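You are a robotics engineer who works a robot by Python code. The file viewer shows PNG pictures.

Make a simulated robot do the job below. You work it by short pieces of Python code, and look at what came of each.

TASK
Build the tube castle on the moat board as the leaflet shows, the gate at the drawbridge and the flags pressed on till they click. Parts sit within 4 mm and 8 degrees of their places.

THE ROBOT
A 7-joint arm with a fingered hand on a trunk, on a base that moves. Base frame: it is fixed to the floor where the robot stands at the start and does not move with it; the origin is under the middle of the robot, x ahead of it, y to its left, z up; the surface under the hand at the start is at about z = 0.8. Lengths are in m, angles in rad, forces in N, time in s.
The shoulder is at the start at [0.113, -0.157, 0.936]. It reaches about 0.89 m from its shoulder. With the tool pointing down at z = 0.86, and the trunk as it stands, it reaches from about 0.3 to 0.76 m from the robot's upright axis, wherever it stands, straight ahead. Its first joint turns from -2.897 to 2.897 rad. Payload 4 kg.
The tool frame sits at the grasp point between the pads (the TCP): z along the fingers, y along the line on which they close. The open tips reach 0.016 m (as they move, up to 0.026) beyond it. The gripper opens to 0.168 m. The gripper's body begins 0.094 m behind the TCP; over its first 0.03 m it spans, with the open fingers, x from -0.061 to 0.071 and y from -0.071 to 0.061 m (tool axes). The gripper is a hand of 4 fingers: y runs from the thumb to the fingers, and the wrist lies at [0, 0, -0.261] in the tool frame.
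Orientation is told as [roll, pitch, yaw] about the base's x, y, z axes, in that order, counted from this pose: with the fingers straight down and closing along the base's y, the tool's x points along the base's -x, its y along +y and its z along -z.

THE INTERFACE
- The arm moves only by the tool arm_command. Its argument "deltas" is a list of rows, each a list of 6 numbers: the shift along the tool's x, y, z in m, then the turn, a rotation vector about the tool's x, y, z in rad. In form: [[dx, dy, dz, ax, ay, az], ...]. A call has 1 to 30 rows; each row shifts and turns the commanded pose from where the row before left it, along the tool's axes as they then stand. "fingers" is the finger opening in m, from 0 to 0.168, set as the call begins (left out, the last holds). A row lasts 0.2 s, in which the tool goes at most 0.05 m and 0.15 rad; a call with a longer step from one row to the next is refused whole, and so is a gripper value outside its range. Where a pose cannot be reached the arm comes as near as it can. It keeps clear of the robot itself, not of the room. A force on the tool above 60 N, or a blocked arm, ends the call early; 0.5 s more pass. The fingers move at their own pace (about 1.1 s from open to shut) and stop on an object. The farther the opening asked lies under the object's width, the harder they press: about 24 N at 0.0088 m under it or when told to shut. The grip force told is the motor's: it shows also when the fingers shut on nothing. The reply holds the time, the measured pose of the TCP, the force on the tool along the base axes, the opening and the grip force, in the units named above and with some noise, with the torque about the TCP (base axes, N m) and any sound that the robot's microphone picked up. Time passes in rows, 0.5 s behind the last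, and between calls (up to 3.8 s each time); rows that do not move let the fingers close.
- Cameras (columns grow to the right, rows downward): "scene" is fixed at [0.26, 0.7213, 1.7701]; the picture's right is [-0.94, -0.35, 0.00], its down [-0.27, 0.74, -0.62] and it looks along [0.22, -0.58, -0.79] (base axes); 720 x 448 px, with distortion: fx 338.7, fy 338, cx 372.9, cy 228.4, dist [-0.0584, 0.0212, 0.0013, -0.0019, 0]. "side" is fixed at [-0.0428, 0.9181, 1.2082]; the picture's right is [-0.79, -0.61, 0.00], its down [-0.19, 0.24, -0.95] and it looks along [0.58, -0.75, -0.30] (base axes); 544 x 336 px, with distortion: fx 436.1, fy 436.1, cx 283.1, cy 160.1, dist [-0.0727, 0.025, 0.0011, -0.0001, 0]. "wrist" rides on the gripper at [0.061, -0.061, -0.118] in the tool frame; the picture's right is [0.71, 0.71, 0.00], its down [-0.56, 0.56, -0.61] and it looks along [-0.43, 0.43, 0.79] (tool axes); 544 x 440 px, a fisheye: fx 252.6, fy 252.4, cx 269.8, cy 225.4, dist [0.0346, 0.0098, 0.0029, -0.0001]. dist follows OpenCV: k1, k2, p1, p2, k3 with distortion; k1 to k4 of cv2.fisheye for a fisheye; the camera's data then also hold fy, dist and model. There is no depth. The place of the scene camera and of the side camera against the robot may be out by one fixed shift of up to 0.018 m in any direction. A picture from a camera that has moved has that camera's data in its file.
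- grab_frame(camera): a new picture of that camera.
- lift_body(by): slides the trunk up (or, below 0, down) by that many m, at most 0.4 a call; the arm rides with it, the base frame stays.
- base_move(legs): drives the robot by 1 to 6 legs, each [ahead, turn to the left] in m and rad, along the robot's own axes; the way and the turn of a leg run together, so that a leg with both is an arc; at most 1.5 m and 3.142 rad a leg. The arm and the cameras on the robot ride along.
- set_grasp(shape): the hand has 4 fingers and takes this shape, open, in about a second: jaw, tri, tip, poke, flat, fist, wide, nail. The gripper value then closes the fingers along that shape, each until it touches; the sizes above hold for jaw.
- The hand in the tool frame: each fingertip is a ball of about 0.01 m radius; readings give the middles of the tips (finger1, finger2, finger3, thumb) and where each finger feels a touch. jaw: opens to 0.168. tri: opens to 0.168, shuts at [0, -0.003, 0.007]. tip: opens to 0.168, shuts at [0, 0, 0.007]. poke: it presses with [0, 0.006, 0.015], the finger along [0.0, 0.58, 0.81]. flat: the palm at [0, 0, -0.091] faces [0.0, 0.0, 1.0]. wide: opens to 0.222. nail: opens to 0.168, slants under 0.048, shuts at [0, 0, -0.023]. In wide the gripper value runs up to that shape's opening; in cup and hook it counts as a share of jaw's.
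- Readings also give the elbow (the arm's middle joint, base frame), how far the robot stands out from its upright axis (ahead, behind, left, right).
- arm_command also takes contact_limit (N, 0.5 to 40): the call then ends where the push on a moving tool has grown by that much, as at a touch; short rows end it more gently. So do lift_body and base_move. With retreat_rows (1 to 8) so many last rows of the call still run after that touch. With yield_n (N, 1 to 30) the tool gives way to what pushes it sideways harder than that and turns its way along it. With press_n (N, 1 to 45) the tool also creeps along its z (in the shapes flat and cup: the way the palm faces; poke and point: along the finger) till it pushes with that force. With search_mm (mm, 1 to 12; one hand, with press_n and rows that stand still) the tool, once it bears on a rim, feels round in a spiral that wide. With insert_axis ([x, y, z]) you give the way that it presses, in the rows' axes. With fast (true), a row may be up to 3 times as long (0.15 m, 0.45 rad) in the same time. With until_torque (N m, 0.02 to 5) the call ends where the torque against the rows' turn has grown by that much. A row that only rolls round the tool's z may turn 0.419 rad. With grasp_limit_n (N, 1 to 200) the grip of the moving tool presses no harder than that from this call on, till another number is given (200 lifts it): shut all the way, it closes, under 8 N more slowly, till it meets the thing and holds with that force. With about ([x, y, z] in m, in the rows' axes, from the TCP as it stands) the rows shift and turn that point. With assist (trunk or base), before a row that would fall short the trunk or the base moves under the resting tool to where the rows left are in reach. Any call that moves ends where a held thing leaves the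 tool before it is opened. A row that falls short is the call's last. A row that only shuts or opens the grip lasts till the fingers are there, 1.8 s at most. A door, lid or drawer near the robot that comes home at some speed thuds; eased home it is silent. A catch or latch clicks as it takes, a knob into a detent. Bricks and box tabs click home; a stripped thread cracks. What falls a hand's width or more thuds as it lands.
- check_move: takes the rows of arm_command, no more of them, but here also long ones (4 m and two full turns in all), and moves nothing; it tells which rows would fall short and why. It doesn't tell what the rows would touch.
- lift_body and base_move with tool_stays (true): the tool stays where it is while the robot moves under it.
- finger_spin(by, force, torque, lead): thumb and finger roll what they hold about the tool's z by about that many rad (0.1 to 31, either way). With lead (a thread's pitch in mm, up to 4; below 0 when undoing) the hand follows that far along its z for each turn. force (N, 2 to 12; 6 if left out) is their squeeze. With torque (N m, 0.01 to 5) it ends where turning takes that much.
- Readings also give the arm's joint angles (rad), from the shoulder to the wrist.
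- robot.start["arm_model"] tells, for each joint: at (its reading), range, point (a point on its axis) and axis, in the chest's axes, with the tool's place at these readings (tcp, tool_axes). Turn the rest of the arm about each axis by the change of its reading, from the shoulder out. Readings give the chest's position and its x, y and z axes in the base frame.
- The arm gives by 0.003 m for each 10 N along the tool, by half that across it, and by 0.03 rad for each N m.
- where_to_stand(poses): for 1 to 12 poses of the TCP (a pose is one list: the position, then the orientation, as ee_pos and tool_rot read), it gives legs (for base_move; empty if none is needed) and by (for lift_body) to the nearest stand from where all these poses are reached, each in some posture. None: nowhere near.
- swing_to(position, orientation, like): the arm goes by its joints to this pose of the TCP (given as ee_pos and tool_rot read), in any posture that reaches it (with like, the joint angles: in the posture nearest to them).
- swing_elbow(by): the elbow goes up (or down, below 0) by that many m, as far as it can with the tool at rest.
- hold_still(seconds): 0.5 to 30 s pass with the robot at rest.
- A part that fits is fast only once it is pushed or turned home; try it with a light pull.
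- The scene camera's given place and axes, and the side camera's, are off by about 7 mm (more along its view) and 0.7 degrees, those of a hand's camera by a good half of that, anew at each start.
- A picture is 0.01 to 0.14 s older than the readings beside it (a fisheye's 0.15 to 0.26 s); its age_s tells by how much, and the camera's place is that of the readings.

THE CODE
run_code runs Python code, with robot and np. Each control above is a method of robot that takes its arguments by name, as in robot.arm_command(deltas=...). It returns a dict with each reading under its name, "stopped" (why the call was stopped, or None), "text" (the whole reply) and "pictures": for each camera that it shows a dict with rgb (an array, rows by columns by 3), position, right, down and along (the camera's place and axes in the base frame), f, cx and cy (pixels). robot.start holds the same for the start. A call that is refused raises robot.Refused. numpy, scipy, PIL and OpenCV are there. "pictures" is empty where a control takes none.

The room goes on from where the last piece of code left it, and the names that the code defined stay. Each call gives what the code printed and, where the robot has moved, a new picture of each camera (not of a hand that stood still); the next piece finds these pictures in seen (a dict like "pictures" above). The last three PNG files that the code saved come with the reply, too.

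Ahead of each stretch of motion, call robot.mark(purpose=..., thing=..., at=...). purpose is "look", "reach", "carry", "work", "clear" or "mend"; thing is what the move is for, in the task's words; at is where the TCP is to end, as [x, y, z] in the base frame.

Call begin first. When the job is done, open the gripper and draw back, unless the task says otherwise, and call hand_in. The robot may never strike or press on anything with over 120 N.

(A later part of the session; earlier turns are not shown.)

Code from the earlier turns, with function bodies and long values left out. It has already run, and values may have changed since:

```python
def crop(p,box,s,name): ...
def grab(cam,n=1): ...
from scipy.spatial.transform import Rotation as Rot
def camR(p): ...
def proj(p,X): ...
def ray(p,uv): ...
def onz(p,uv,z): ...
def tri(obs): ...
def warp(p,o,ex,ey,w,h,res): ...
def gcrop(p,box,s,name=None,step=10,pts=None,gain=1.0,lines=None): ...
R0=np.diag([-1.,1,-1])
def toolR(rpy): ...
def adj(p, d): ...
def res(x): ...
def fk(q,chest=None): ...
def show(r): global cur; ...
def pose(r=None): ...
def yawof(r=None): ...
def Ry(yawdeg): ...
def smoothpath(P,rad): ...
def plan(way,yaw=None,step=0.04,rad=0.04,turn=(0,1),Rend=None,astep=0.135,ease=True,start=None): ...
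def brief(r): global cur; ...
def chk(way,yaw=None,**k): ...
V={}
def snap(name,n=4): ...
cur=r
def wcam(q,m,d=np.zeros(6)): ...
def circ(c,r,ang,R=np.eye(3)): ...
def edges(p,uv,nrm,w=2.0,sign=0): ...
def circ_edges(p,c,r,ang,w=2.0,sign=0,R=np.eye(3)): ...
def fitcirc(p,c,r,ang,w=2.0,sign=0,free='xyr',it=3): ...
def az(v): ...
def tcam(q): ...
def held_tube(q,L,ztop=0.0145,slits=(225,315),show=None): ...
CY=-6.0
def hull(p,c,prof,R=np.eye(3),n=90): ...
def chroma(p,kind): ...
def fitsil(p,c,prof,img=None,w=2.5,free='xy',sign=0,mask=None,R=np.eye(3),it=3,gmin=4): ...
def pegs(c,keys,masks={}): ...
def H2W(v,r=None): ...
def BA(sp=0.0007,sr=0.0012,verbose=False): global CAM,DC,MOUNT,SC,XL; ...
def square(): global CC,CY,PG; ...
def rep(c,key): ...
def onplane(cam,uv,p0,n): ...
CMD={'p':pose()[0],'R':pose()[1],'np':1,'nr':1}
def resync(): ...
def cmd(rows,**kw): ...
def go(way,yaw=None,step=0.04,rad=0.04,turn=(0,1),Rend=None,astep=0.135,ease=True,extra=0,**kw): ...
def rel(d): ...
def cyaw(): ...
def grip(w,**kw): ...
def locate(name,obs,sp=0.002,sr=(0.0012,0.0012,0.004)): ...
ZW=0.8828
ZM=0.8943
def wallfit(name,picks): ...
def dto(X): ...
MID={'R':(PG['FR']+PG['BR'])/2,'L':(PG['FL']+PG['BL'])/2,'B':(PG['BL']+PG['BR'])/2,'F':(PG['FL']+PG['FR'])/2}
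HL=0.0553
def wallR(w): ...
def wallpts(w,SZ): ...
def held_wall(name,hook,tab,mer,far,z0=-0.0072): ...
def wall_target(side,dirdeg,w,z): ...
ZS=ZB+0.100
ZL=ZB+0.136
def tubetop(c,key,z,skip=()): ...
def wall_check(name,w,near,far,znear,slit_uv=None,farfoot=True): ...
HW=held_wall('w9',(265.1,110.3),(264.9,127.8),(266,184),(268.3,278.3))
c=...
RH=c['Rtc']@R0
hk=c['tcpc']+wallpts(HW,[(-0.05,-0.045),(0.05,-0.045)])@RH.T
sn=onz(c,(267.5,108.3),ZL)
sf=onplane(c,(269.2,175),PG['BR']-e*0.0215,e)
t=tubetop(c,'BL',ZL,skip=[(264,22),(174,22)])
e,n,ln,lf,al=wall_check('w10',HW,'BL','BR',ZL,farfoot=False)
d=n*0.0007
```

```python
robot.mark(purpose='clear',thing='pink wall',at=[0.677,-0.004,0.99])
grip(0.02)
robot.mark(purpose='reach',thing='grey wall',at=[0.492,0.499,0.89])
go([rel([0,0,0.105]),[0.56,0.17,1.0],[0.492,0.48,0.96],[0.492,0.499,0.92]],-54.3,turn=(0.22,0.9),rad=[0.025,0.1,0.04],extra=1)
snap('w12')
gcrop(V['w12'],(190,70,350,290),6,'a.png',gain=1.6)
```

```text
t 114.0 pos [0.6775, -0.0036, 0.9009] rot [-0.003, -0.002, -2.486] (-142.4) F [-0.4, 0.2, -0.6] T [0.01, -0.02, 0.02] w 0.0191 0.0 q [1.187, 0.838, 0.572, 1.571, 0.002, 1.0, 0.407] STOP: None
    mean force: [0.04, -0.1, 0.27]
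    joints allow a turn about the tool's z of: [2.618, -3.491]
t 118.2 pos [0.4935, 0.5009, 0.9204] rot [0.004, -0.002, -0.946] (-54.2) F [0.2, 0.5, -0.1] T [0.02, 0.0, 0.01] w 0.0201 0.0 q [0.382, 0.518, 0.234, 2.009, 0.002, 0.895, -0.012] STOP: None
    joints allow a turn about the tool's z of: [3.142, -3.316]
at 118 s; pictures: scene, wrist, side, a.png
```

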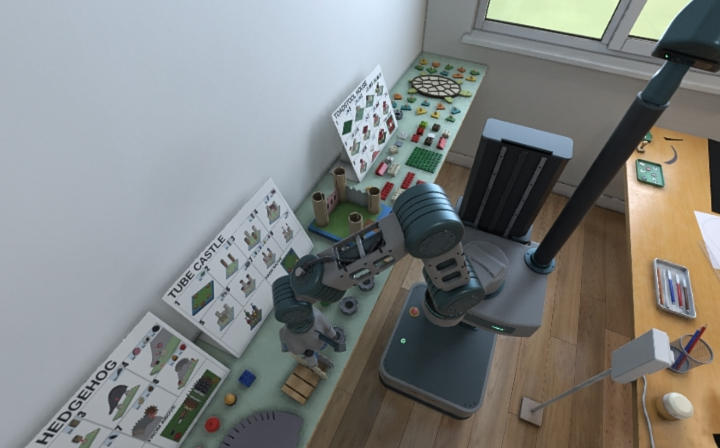

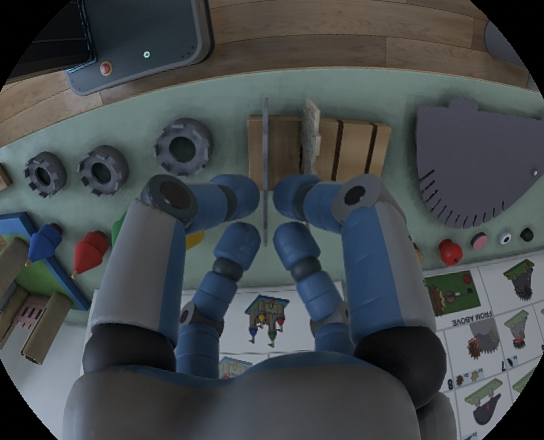

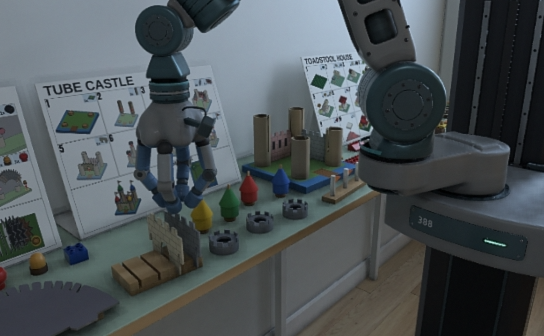

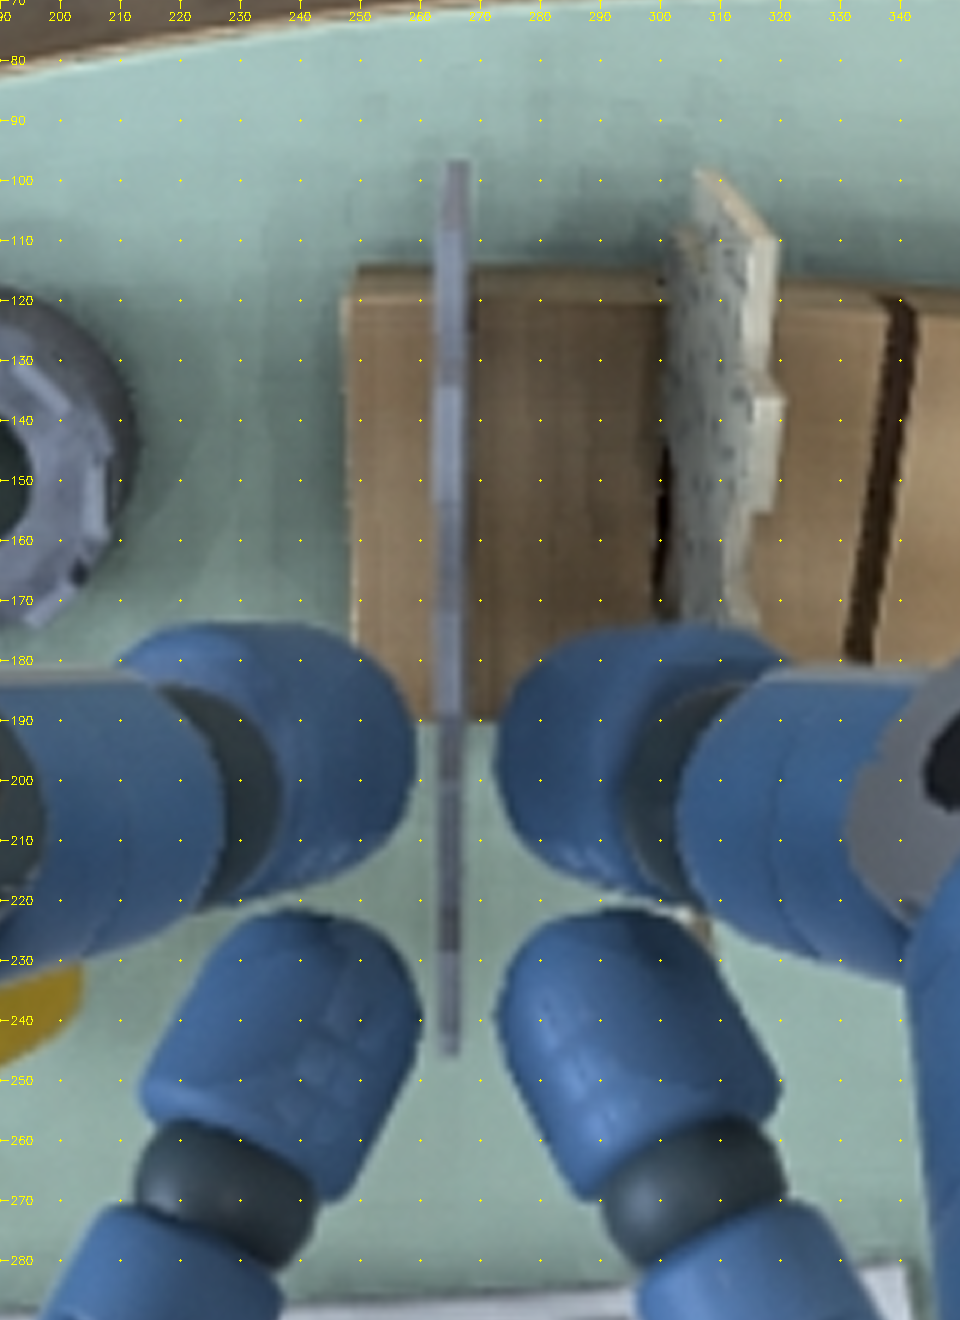

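```python
wc,wd=wallfit('w12',[((266.1,96.6),-HL,ZW-0.045),((265.4,108.2),-HL,ZW),((264.9,134.3),-0.042,ZM),((264.8,153.5),-0.030,ZM),((264.9,246),HL,ZW)])
d=dto([wc[0],wc[1]+0.0002,0.8900]); print(d)
go([rel([d[0]*0.8,d[1]*0.8,-0.006]),rel(d*[0.8,0.8,1])],cyaw()+(wd-45.3-np.degrees(yawof())),step=0.006,rad=0.003,turn=(0,0.3),contact_limit=3)
assert not cur['stopped']
grip(0.0,grasp_limit_n=12)
snap('w13')
gcrop(V['w13'],(190,80,350,300),5,'a.png',gain=1.6)
```

```text
centre [0.4916 0.4996] dir 350.10853578686994 scale 1.0123250371042278 res [[-0.0, -0.1], [-0.1, -0.0], [0.1, 0.0], [-0.0, 0.1], [-0.0, -0.0]]
[-0.0019 -0.0011 -0.0304]
t 120.0 pos [0.4897, 0.4981, 0.8884] rot [-0.001, 0.0, -0.958] (-54.9) F [-0.2, -0.4, 0.4] T [0.01, -0.01, 0.0] w 0.0201 0.0 q [0.377, 0.527, 0.295, 2.058, 0.0, 0.791, 0.002] STOP: None
    joints allow a turn about the tool's z of: [3.142, -3.316]
t 121.3 pos [0.4898, 0.4982, 0.8885] rot [-0.001, 0.0, -0.958] (-54.9) F [0.7, 0.0, 0.2] T [-0.01, 0.01, 0.01] w 0.008 11.8 q [0.377, 0.527, 0.295, 2.058, 0.0, 0.791, 0.002] STOP: None
    mean force: [0.06, 0.02, 0.23]
    touch: [[0.0071, -0.0032, 0.0056], [-0.0032, 0.0071, 0.006], [-0.0062, 0.0038, 0.0059], [0.003, -0.0076, 0.0061]]
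    joints allow a turn about the tool's z of: [3.142, -3.316]
at 121 s; pictures: scene, wrist, side, a.png
```

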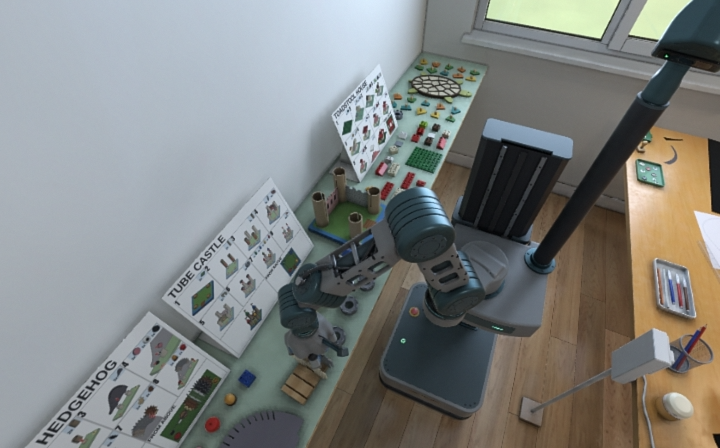

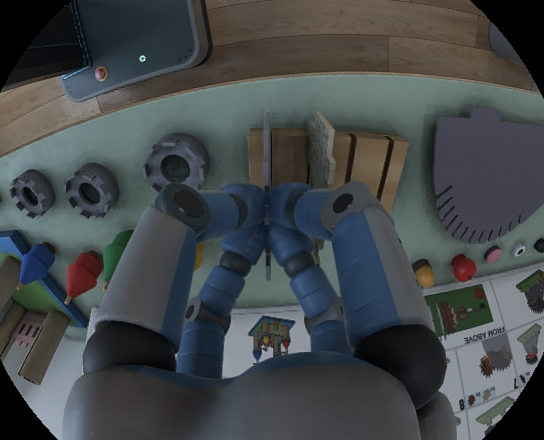

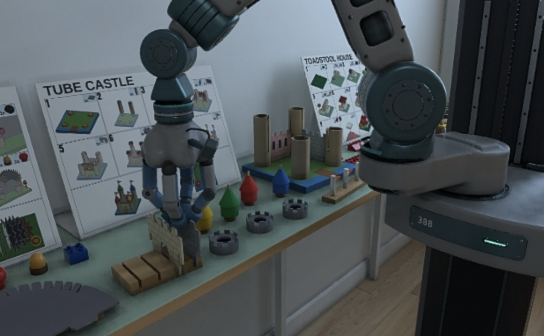

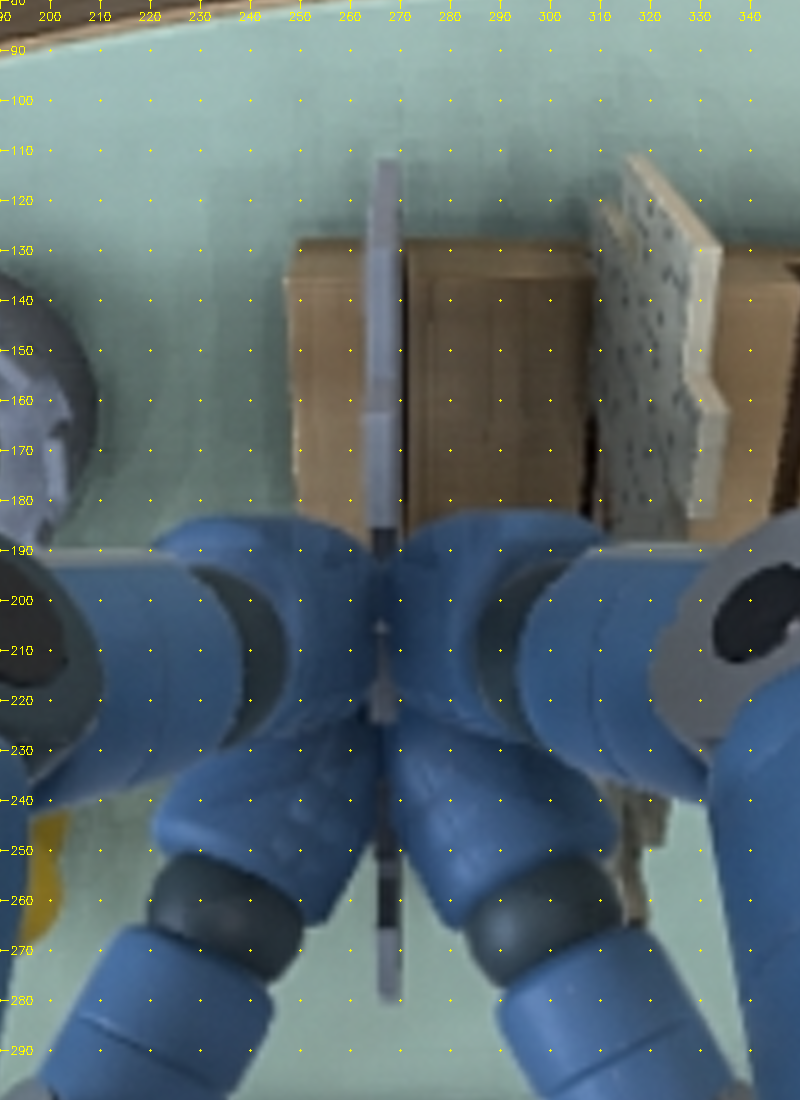

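```python
HW=held_wall('w13',(267.3,111.6),(266.7,129.6),(266.3,185.3),(267.7,280.3),z0=-0.0055)
T,yaw=wall_target('L',CY,HW,1.046); print(T,yaw)
robot.mark(purpose='carry',thing='grey wall',at=[float(T[0]),float(T[1]),0.899])
go([rel([0,0,0.03])],cyaw(),step=0.015)
go([rel([0,0,0.08]),[0.52,0.40,1.06],[T[0],T[1],1.063],T],yaw,turn=(0.15,0.9),rad=[0.03,0.06,0.015],extra=1)
snap('w14')
gcrop(V['w14'],(200,40,340,300),5,'a.png',gain=1.4)
gcrop(V['w14'],(110,0,470,200),4,'b.png',gain=1.4)
```

```text
along 0.0020 lat 0.0000 z -0.0043 yaw 0.05 roll 0.22 pitch -0.47 [ 0.   0.1 -0.2  0.3  0.2 -0.1 -0.1 -0.7]
[0.6139 0.0682 1.046 ] -51.18550228770399
t 122.4 pos [0.4896, 0.4983, 0.9193] rot [-0.001, 0.0, -0.958] (-54.9) F [0.1, 0.2, -0.7] T [0.04, 0.0, 0.02] w 0.008 11.7 q [0.379, 0.525, 0.225, 2.026, -0.002, 0.89, 0.002] STOP: None
    touch: [[0.0072, -0.0038, 0.0062], [-0.0041, 0.0075, 0.0055], [-0.0059, 0.0031, 0.0056], [0.0031, -0.0065, 0.0059]]
    joints allow a turn about the tool's z of: [3.142, -3.316]
t 126.1 pos [0.615, 0.0688, 1.047] rot [-0.001, 0.002, -0.889] (-50.9) F [-0.3, 0.5, -0.2] T [-0.02, -0.02, -0.04] w 0.0076 12.6 q [1.223, 0.693, 0.066, 1.756, 0.003, 1.323, -1.084] STOP: None
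    touch: [[0.007, -0.0035, 0.0065], [-0.0037, 0.0069, 0.0041], [-0.006, 0.0027, 0.0069], [0.0031, -0.0073, 0.006]]
    joints allow a turn about the tool's z of: [4.189, -2.094]
at 126 s; pictures: scene, wrist, side, a.png, b.png
```

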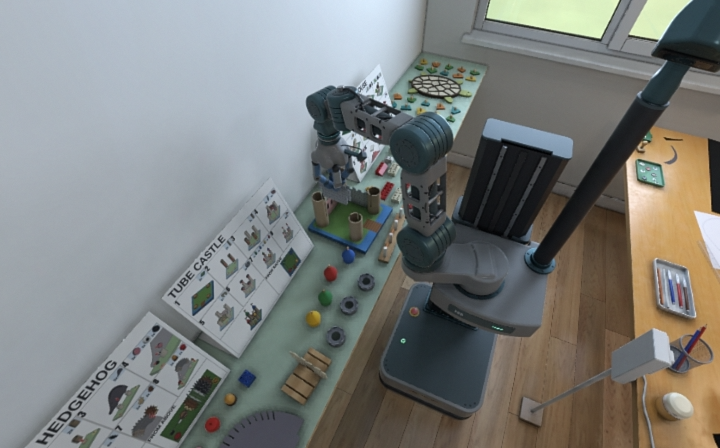

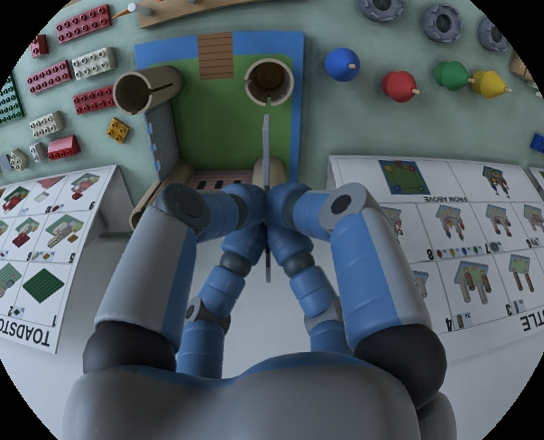

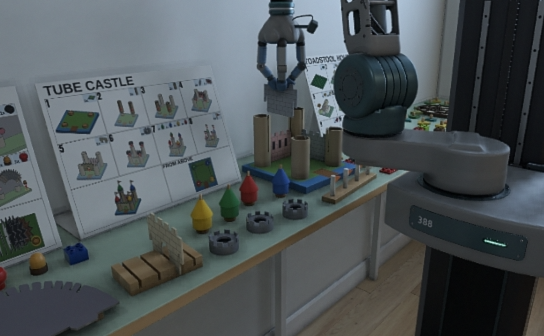

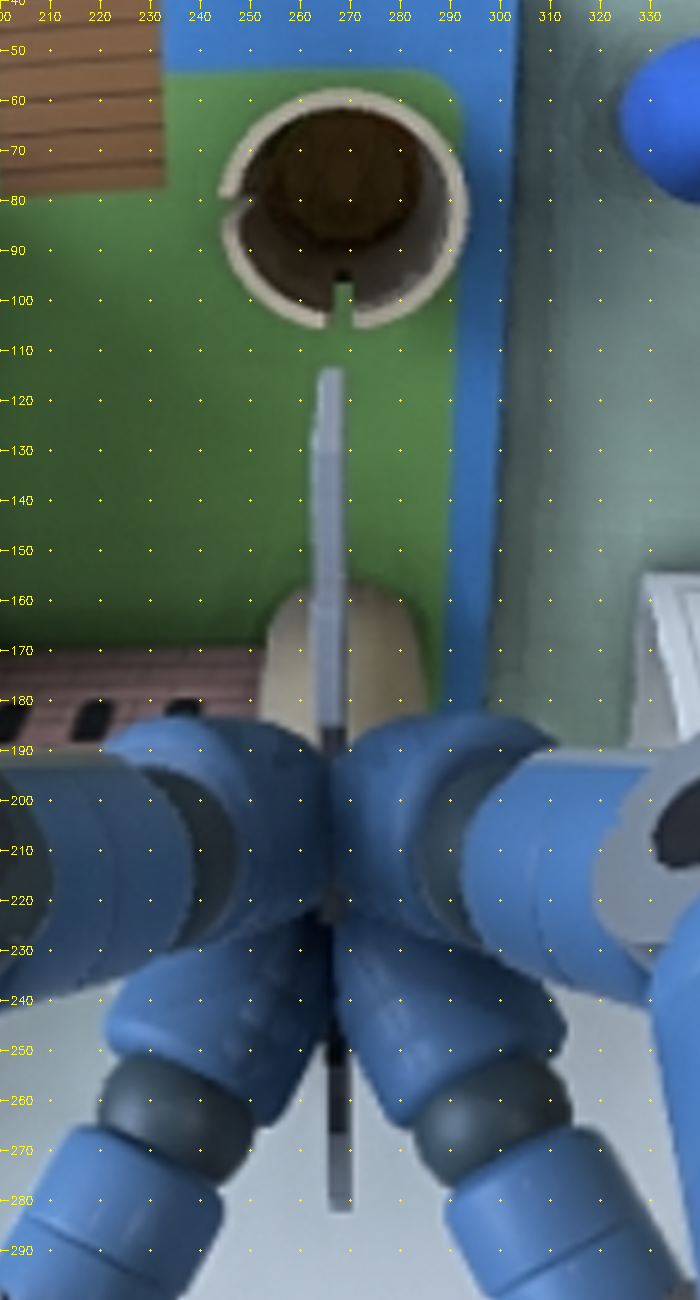

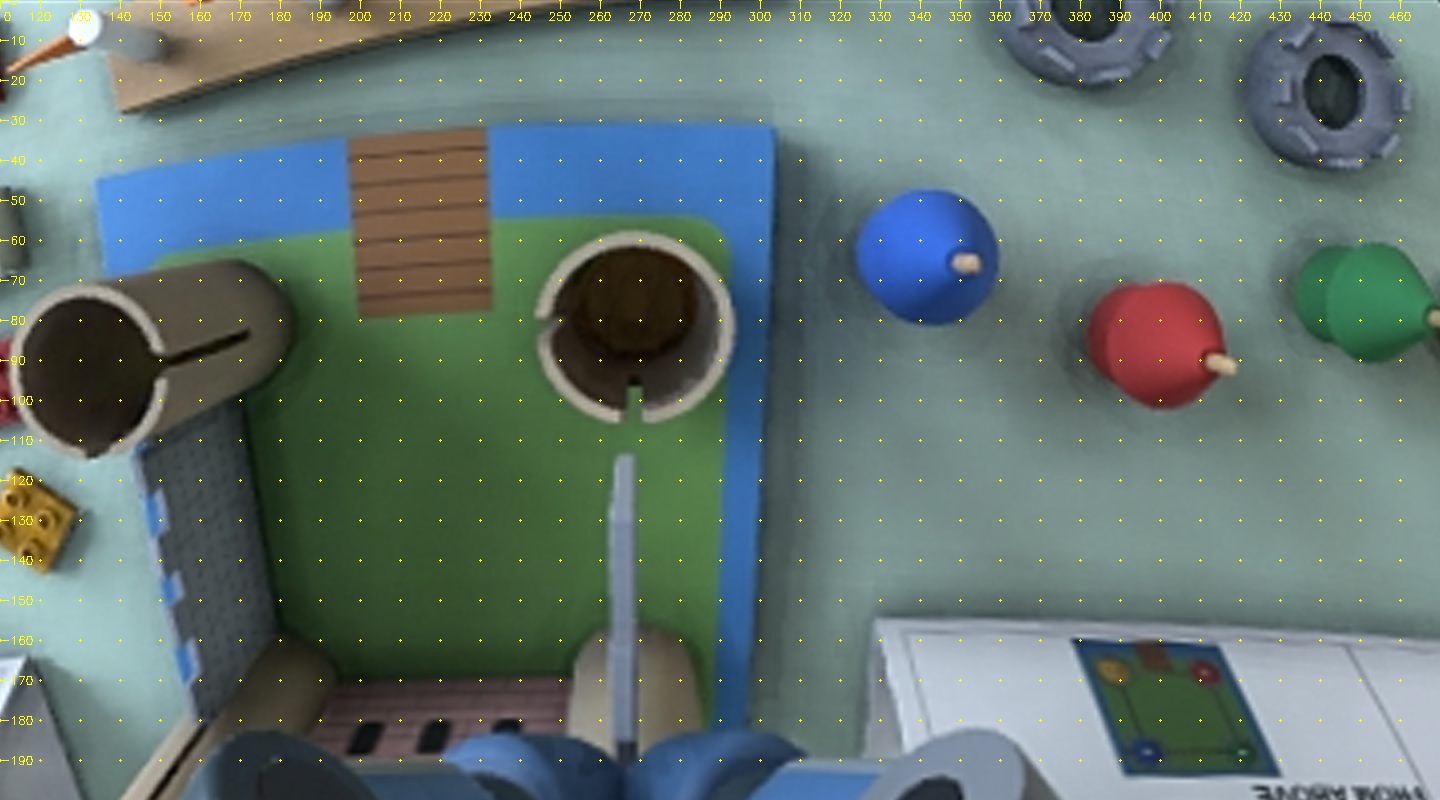

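```python
HW=held_wall('w14',(266.2,113.3),(265.4,130.3),(266.3,185.3),(268.1,282.3),z0=-0.0055)
e,n,ln,lf,al=wall_check('w14',HW,'FL','BL',ZS,slit_uv=(268,103.8))
c=locate('w14',dict(cFL=(303.7,31.8),cFR=(133.8,44.7),dFL=(232,31.8),dBL=(233.2,77.3),dBR=(199.8,79.7),dFR=(196.6,34.8),f1=(131.2,6.8),blue=(352.8,66),red=(416.7,91.5),aFR=(378,159.5),aBR=(391.3,193.5),aBL=(430.2,194)),sr=(0.003,0.003,0.004))
RH=c['Rtc']@R0; hk=c['tcpc']+wallpts(HW,[(-0.05,-0.045),(0.05,-0.045)])@RH.T
print((PG['FL']-hk[0])@n,(PG['BL']-hk[1])@n,(MID['L']-hk.mean(0))@e,CMD['p'],pose()[0])
```

```text
along 0.0025 lat -0.0000 z -0.0039 yaw 0.50 roll -0.17 pitch -1.22 [-0.  -0.2  0.1  0.3 -0.2  0.4  0.1 -1.2]
FL outer (array([0.55  , 0.0765, 0.9238]), np.float64(0.02252502987225713), 0.08675297504898323) inner (array([0.5501, 0.0765, 0.9238]), np.float64(0.019368486307547172), 0.08582066193242067)
far foot (array([0.6848, 0.0619, 0.8238]), 0.022, 0.17386151644077988) [0.6832 0.0609 0.8348]
near tube off nominal 0.0006 0.0012 slit off its centre -0.0004
need lateral near 0.0010 far 0.0001 along -0.0013 (-0.0005)  hook z [0.9971 0.999 ]
w14 corr [-0.0006 -0.0012  0.0005 -0.0008 -0.0005 -0.001 ] res [-0.3 -0.4 -0.   0.8 -0.4 -0.   0.1  0.2  0.   0.1  0.  -0.2  0.6 -0.1  0.4 -0.5  0.5 -0.  -0.4  0.5 -0.4  0.5 -0.2 -0.4]
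0.0014499268169084847 0.0003188821648934673 -0.0015912169269987838 [0.6141 0.0683 1.0462] [0.615  0.0688 1.047 ]
at 126 s; pictures: none, as the robot has not moved
```

```python
robot.mark(purpose='work',thing='grey wall',at=[0.614,0.0695,0.899])
d=n*0.0011
Rw=Rot.from_rotvec(n*np.radians(0.8)).as_matrix()@Rot.from_euler('z',-0.3,degrees=True).as_matrix()@CMD['R']
go([rel(d+[0,0,-0.006]),rel(d+[0,0,-0.066])],Rend=Rw,turn=(0,0.2),step=0.006,rad=0.003,contact_limit=2.5,extra=1)
snap('w15')
e,n,ln,lf,al=wall_check('w15',HW,'FL','BL',ZS,farfoot=False)
gcrop(V['w15'],(200,40,340,300),5,'a.png',gain=1.4)
gcrop(grab('side',4),(240,70,340,180),9,'b.png',gain=1.6)
```

```text
t 129.7 pos [0.613, 0.0685, 0.9808] rot [-0.012, 0.004, -0.898] (-51.5) F [0.8, -0.8, 0.5] T [-0.02, -0.02, -0.03] w 0.0075 12.3 q [1.197, 0.723, 0.138, 1.909, 0.016, 1.103, -1.087] STOP: None
    touch: [[0.0071, -0.0034, 0.0054], [-0.003, 0.0063, 0.0061], [-0.007, 0.0031, 0.0059], [0.0031, -0.0066, 0.0063]]
    joints allow a turn about the tool's z of: [4.189, -2.094]
FL outer (array([0.5494, 0.0753, 0.9238]), np.float64(0.022706976360200592), 0.062408765726825605) inner (array([0.5494, 0.0753, 0.9238]), np.float64(0.0195519482897215), 0.06700091515668763)
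near tube off nominal 0.0001 -0.0000 slit off its centre -0.0000
need lateral near 0.0006 far 0.0003 along 0.0006 (0.0005)  hook z [0.9313 0.9323]
at 130 s; pictures: scene, wrist, side, a.png, b.png
```

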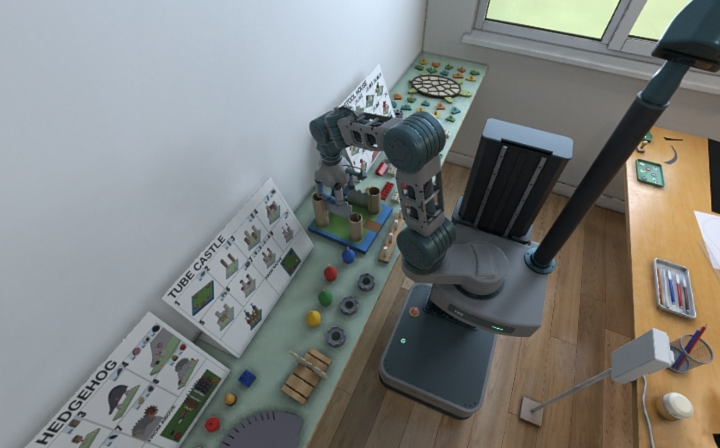

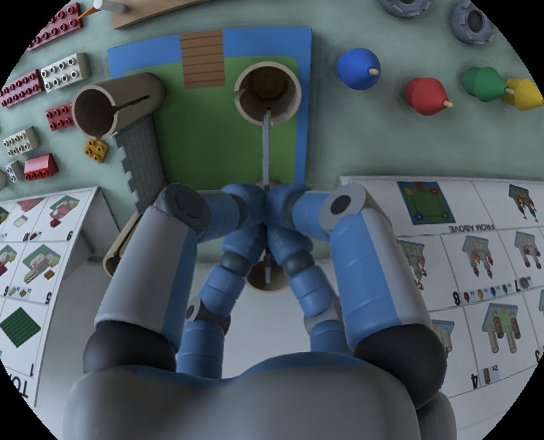

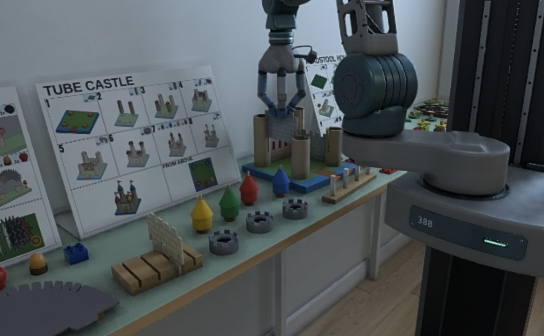

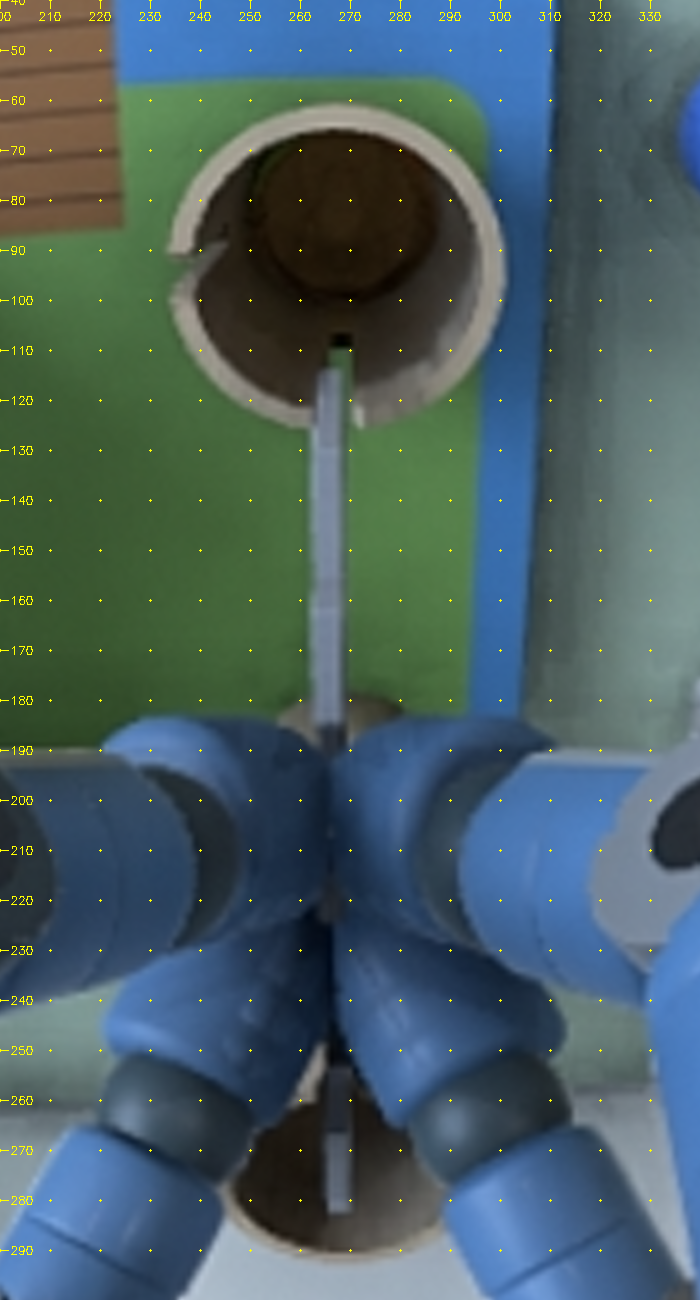

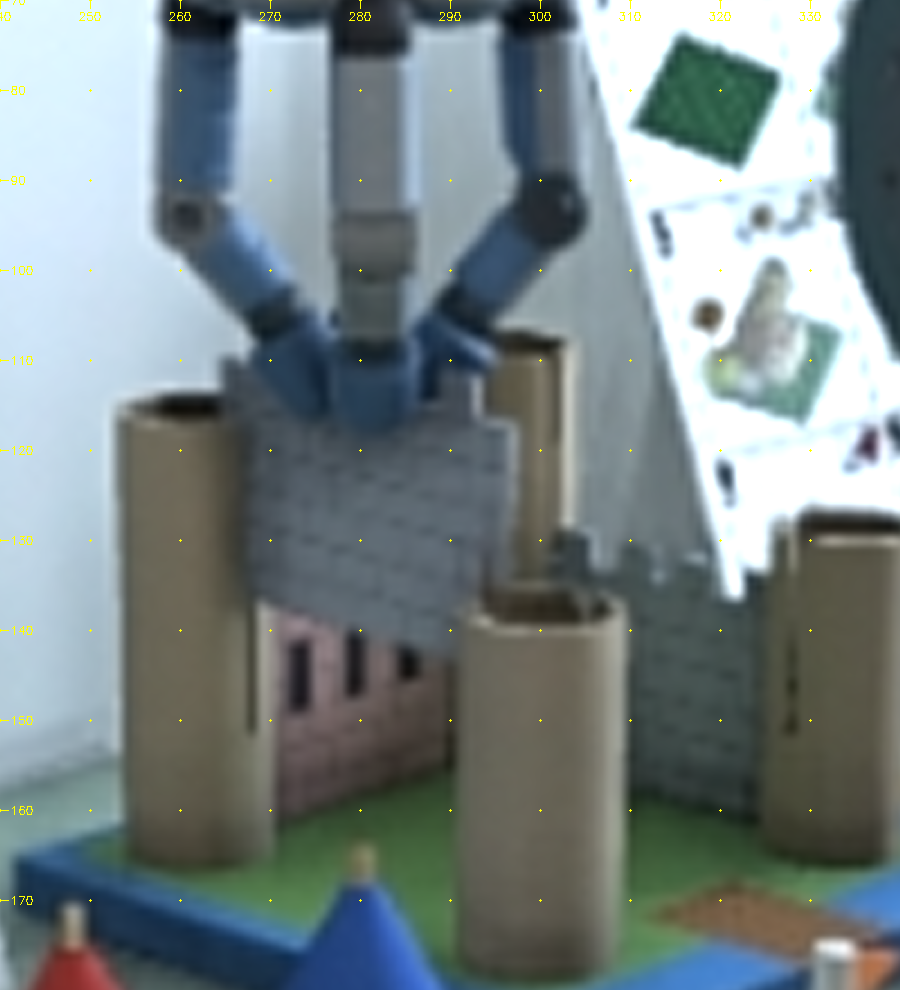

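```python
d=n*0.0006+e*0.0005
go([rel(d+[0,0,-0.004]),rel(d+[0,0,-0.086])],Rend=CMD['R'],step=0.006,rad=0.002,contact_limit=2.5)
snap('w16')
gcrop(V['w16'],(160,20,380,340),4,'a.png',gain=1.5)
gcrop(grab('side',4),(240,90,360,190),9,'b.png',gain=1.6)
```

```text
t 132.4 pos [0.6132, 0.0689, 0.936] rot [-0.01, 0.004, -0.898] (-51.5) F [-1.6, -0.1, 2.0] T [0.02, -0.07, -0.02] w 0.0074 11.7 q [1.189, 0.733, 0.213, 1.977, 0.012, 0.958, -1.086] STOP: stopped in row 10: the force on the tool changed by as much as was asked; the commanded pose now lies on the row's line, as far along as the tool got
    touch: [[0.0068, -0.0025, 0.0062], [-0.0041, 0.0069, 0.0049], [-0.0063, 0.003, 0.005], [0.003, -0.0071, 0.0061]]
    joints allow a turn about the tool's z of: [4.189, -2.094]
    stopped in row 10: the force on the tool changed by as much as was asked; the commanded pose now lies on the row's line, as far along as the tool got
at 132 s; pictures: scene, wrist, side, a.png, b.png
```

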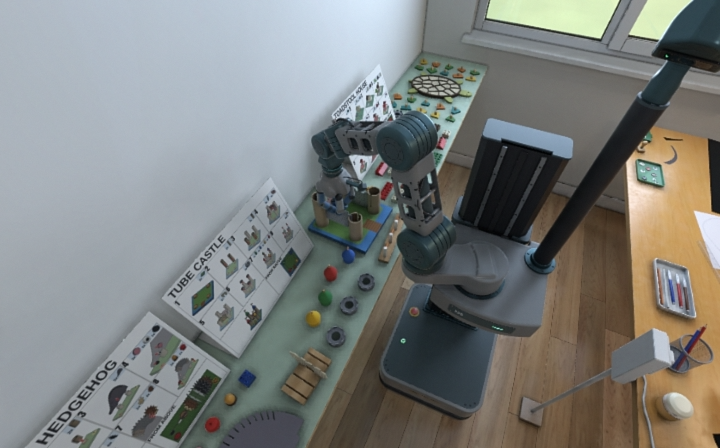

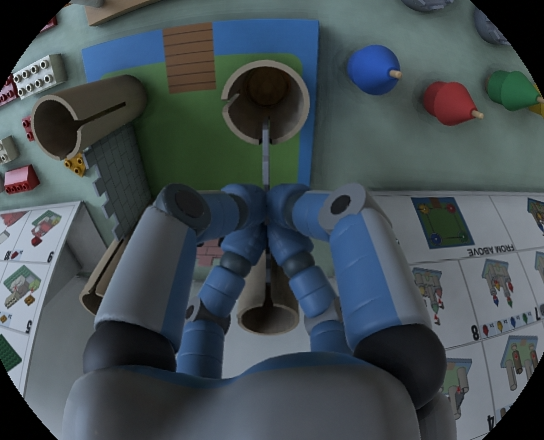

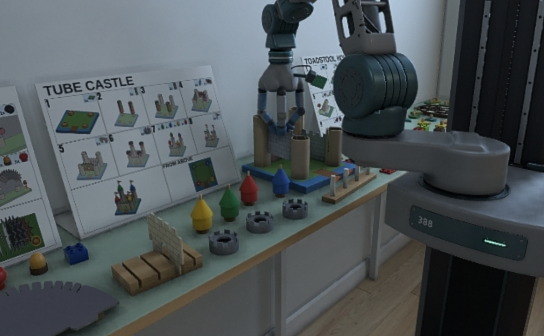

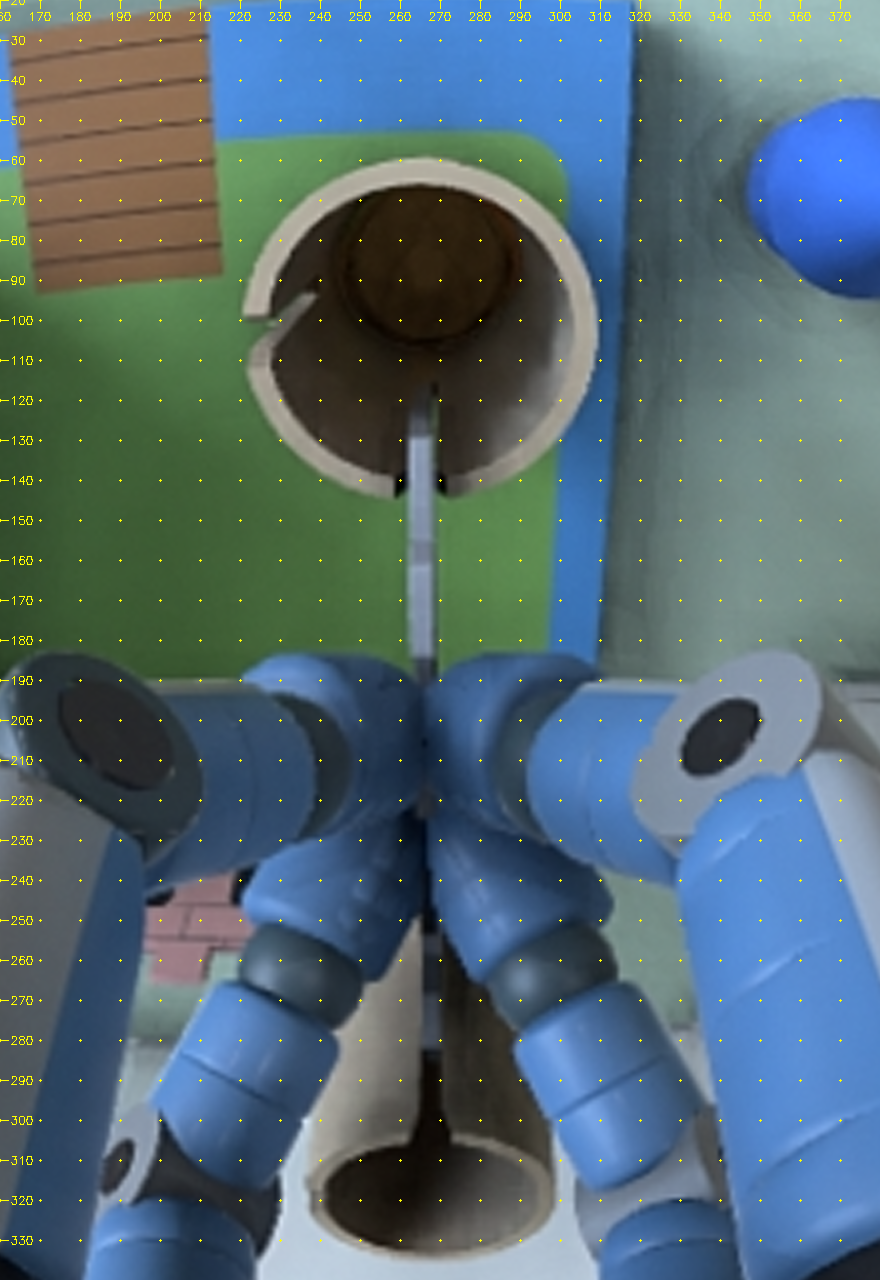

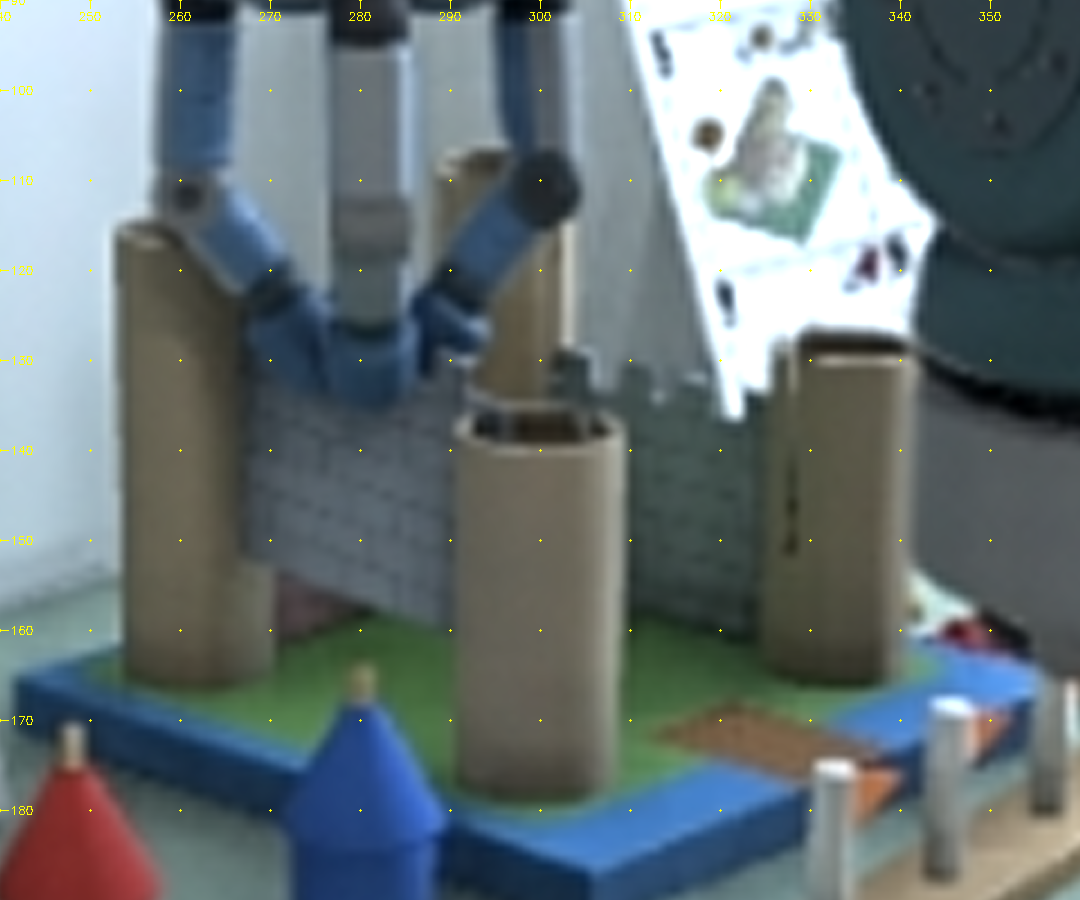

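```python
gcrop(V['w16'],(235,100,300,200),10,'a.png',gain=2.0,step=5)
gcrop(V['w16'],(230,240,305,340),10,'b.png',gain=1.8,step=5)
c=wcam(V['w16'],MOUNT)
tn=tubetop(c,'FL',ZS,skip=[(354,22),(264,22)]); tf=tubetop(c,'BL',ZL,skip=[(174,25),(264,22)])
print((tf-tn)@e,(tn-c['tcpc'])@e,(tf-c['tcpc'])@e)
Dq=grab('side',8); gcrop(Dq,(250,125,300,170),20,'c.png',gain=1.8,step=5)
```

```text
FL outer (array([0.5485, 0.0752, 0.9238]), np.float64(0.02261984923112461), 0.04566919038992423) inner (array([0.5485, 0.0752, 0.9238]), np.float64(0.01951426070954686), 0.050434636840544084)
BL outer (array([0.6803, 0.0627, 0.9598]), np.float64(0.01982923778258528), 0.1605814921995779) inner (array([0.6826, 0.0613, 0.9598]), np.float64(0.019306307018185778), 0.1301337213061686)
0.1336070188650107 -0.06500992172255084 0.06859709714245985
at 132 s; pictures: a.png, b.png, c.png
```

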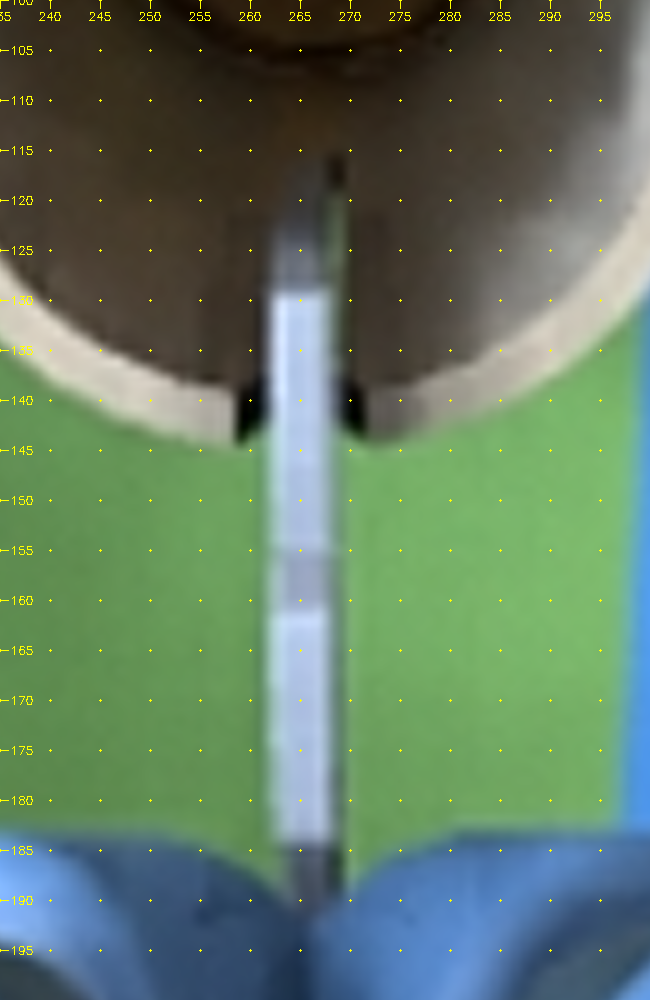

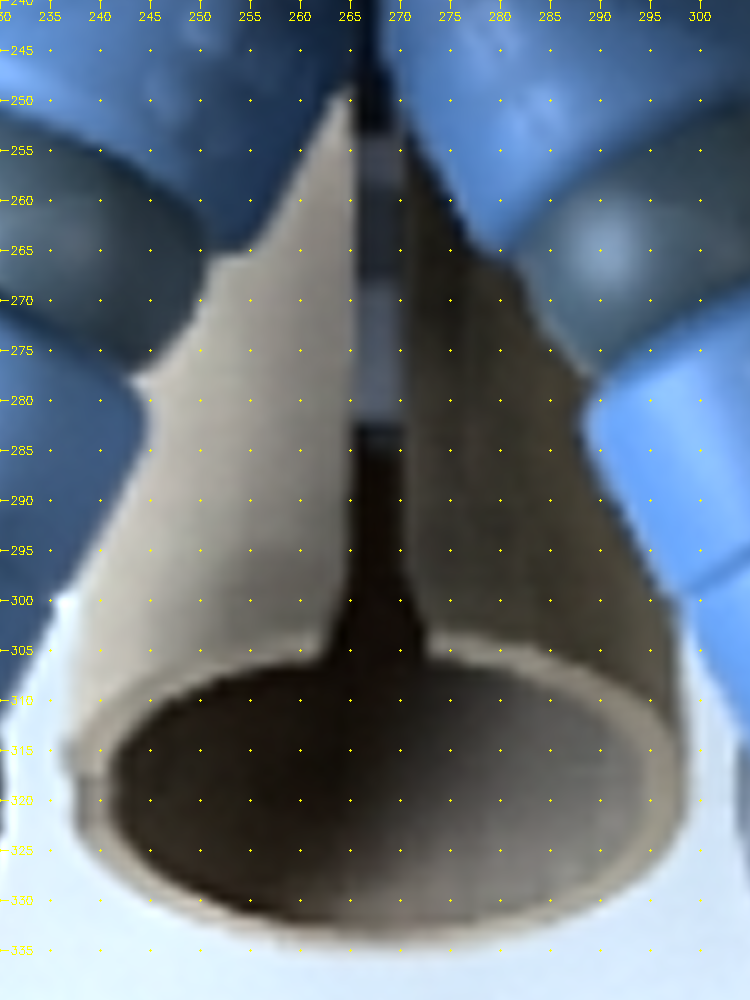

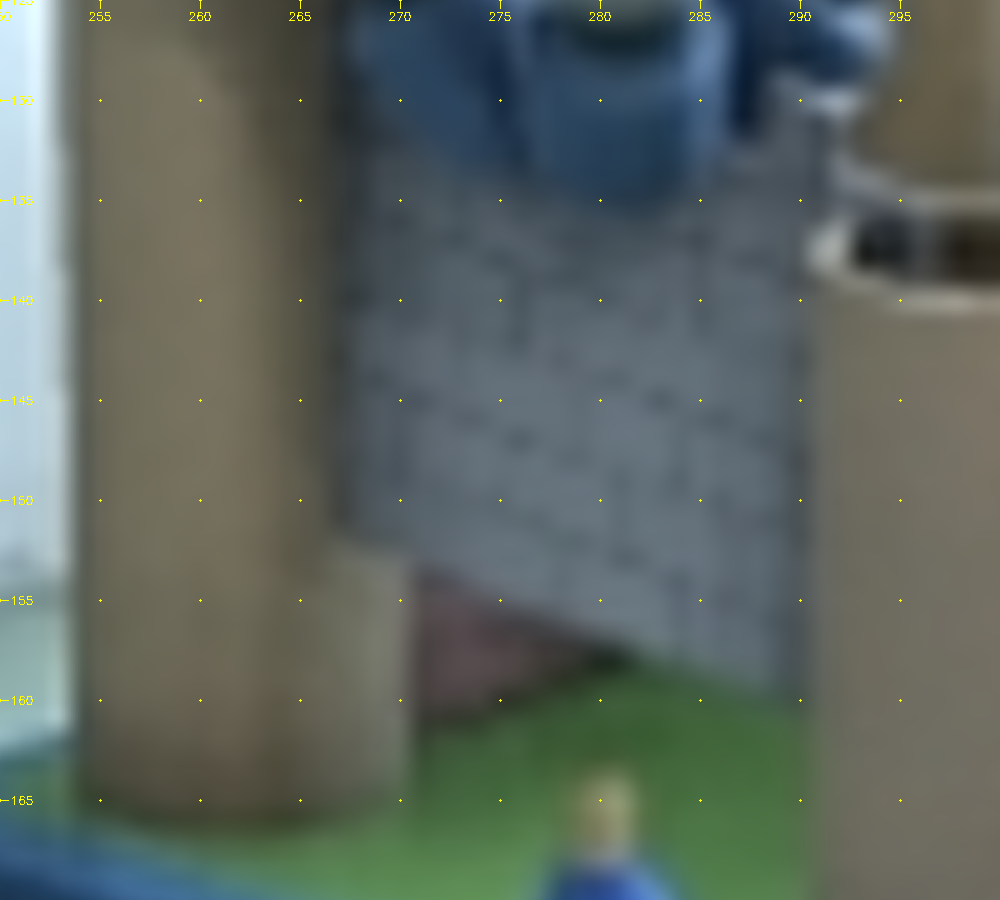

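```python
HW=held_wall('w16',(265.3,114.3),(264.9,128.9),(265.3,184.3),(267.8,284.8),z0=-0.004)
robot.mark(purpose='mend',thing='grey wall',at=[0.6125,0.069,0.899])
Rw=Rot.from_rotvec(n*np.radians(1.5)).as_matrix()@CMD['R']
d=-e*0.0008
rows=plan([rel(d+[0,0,0.004])],Rend=Rw,step=0.003,start=(CMD['p'],CMD['R']))
cmd(rows)
go([rel([0,0,-0.045])],Rend=CMD['R'],step=0.005,contact_limit=2.5)
snap('w17')
gcrop(V['w17'],(160,20,380,340),4,'a.png',gain=1.5)
gcrop(grab('side',4),(240,90,360,190),9,'b.png',gain=1.6)
```

```text
along 0.0017 lat -0.0004 z -0.0022 yaw 0.56 roll -0.33 pitch -2.24 [ 0.1 -0.9 -0.2  0.7  0.1  0.8 -0.  -1.6]
t 133.6 pos [0.6142, 0.0699, 0.94] rot [-0.032, 0.023, -0.898] (-51.5) F [0.5, 0.6, -0.5] T [-0.01, -0.04, 0.0] w 0.0071 11.8 q [1.192, 0.714, 0.227, 1.944, 0.033, 1.005, -1.087] STOP: None
    touch: [[0.0079, -0.0034, 0.0064], [-0.004, 0.0072, 0.006], [-0.0063, 0.0029, 0.0055], [0.0043, -0.0074, 0.0058]]
    joints allow a turn about the tool's z of: [4.189, -2.094]
t 136.4 pos [0.6131, 0.0688, 0.898] rot [-0.032, 0.023, -0.898] (-51.5) F [0.5, 0.1, 1.2] T [-0.02, 0.01, 0.0] w 0.008 11.9 q [1.187, 0.723, 0.307, 1.995, 0.028, 0.876, -1.087] STOP: stopped in row 11: the force on the tool changed by as much as was asked; the commanded pose now lies on the row's line, as far along as the tool got
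    touch: [[0.0069, -0.0043, 0.0063], [-0.004, 0.0063, 0.0051], [-0.0065, 0.0034, 0.0049], [0.0025, -0.0068, 0.006]]
    joints allow a turn about the tool's z of: [4.189, -2.094]
    stopped in row 11: the force on the tool changed by as much as was asked; the commanded pose now lies on the row's line, as far along as the tool got
at 136 s; pictures: scene, wrist, side, a.png, b.png
```

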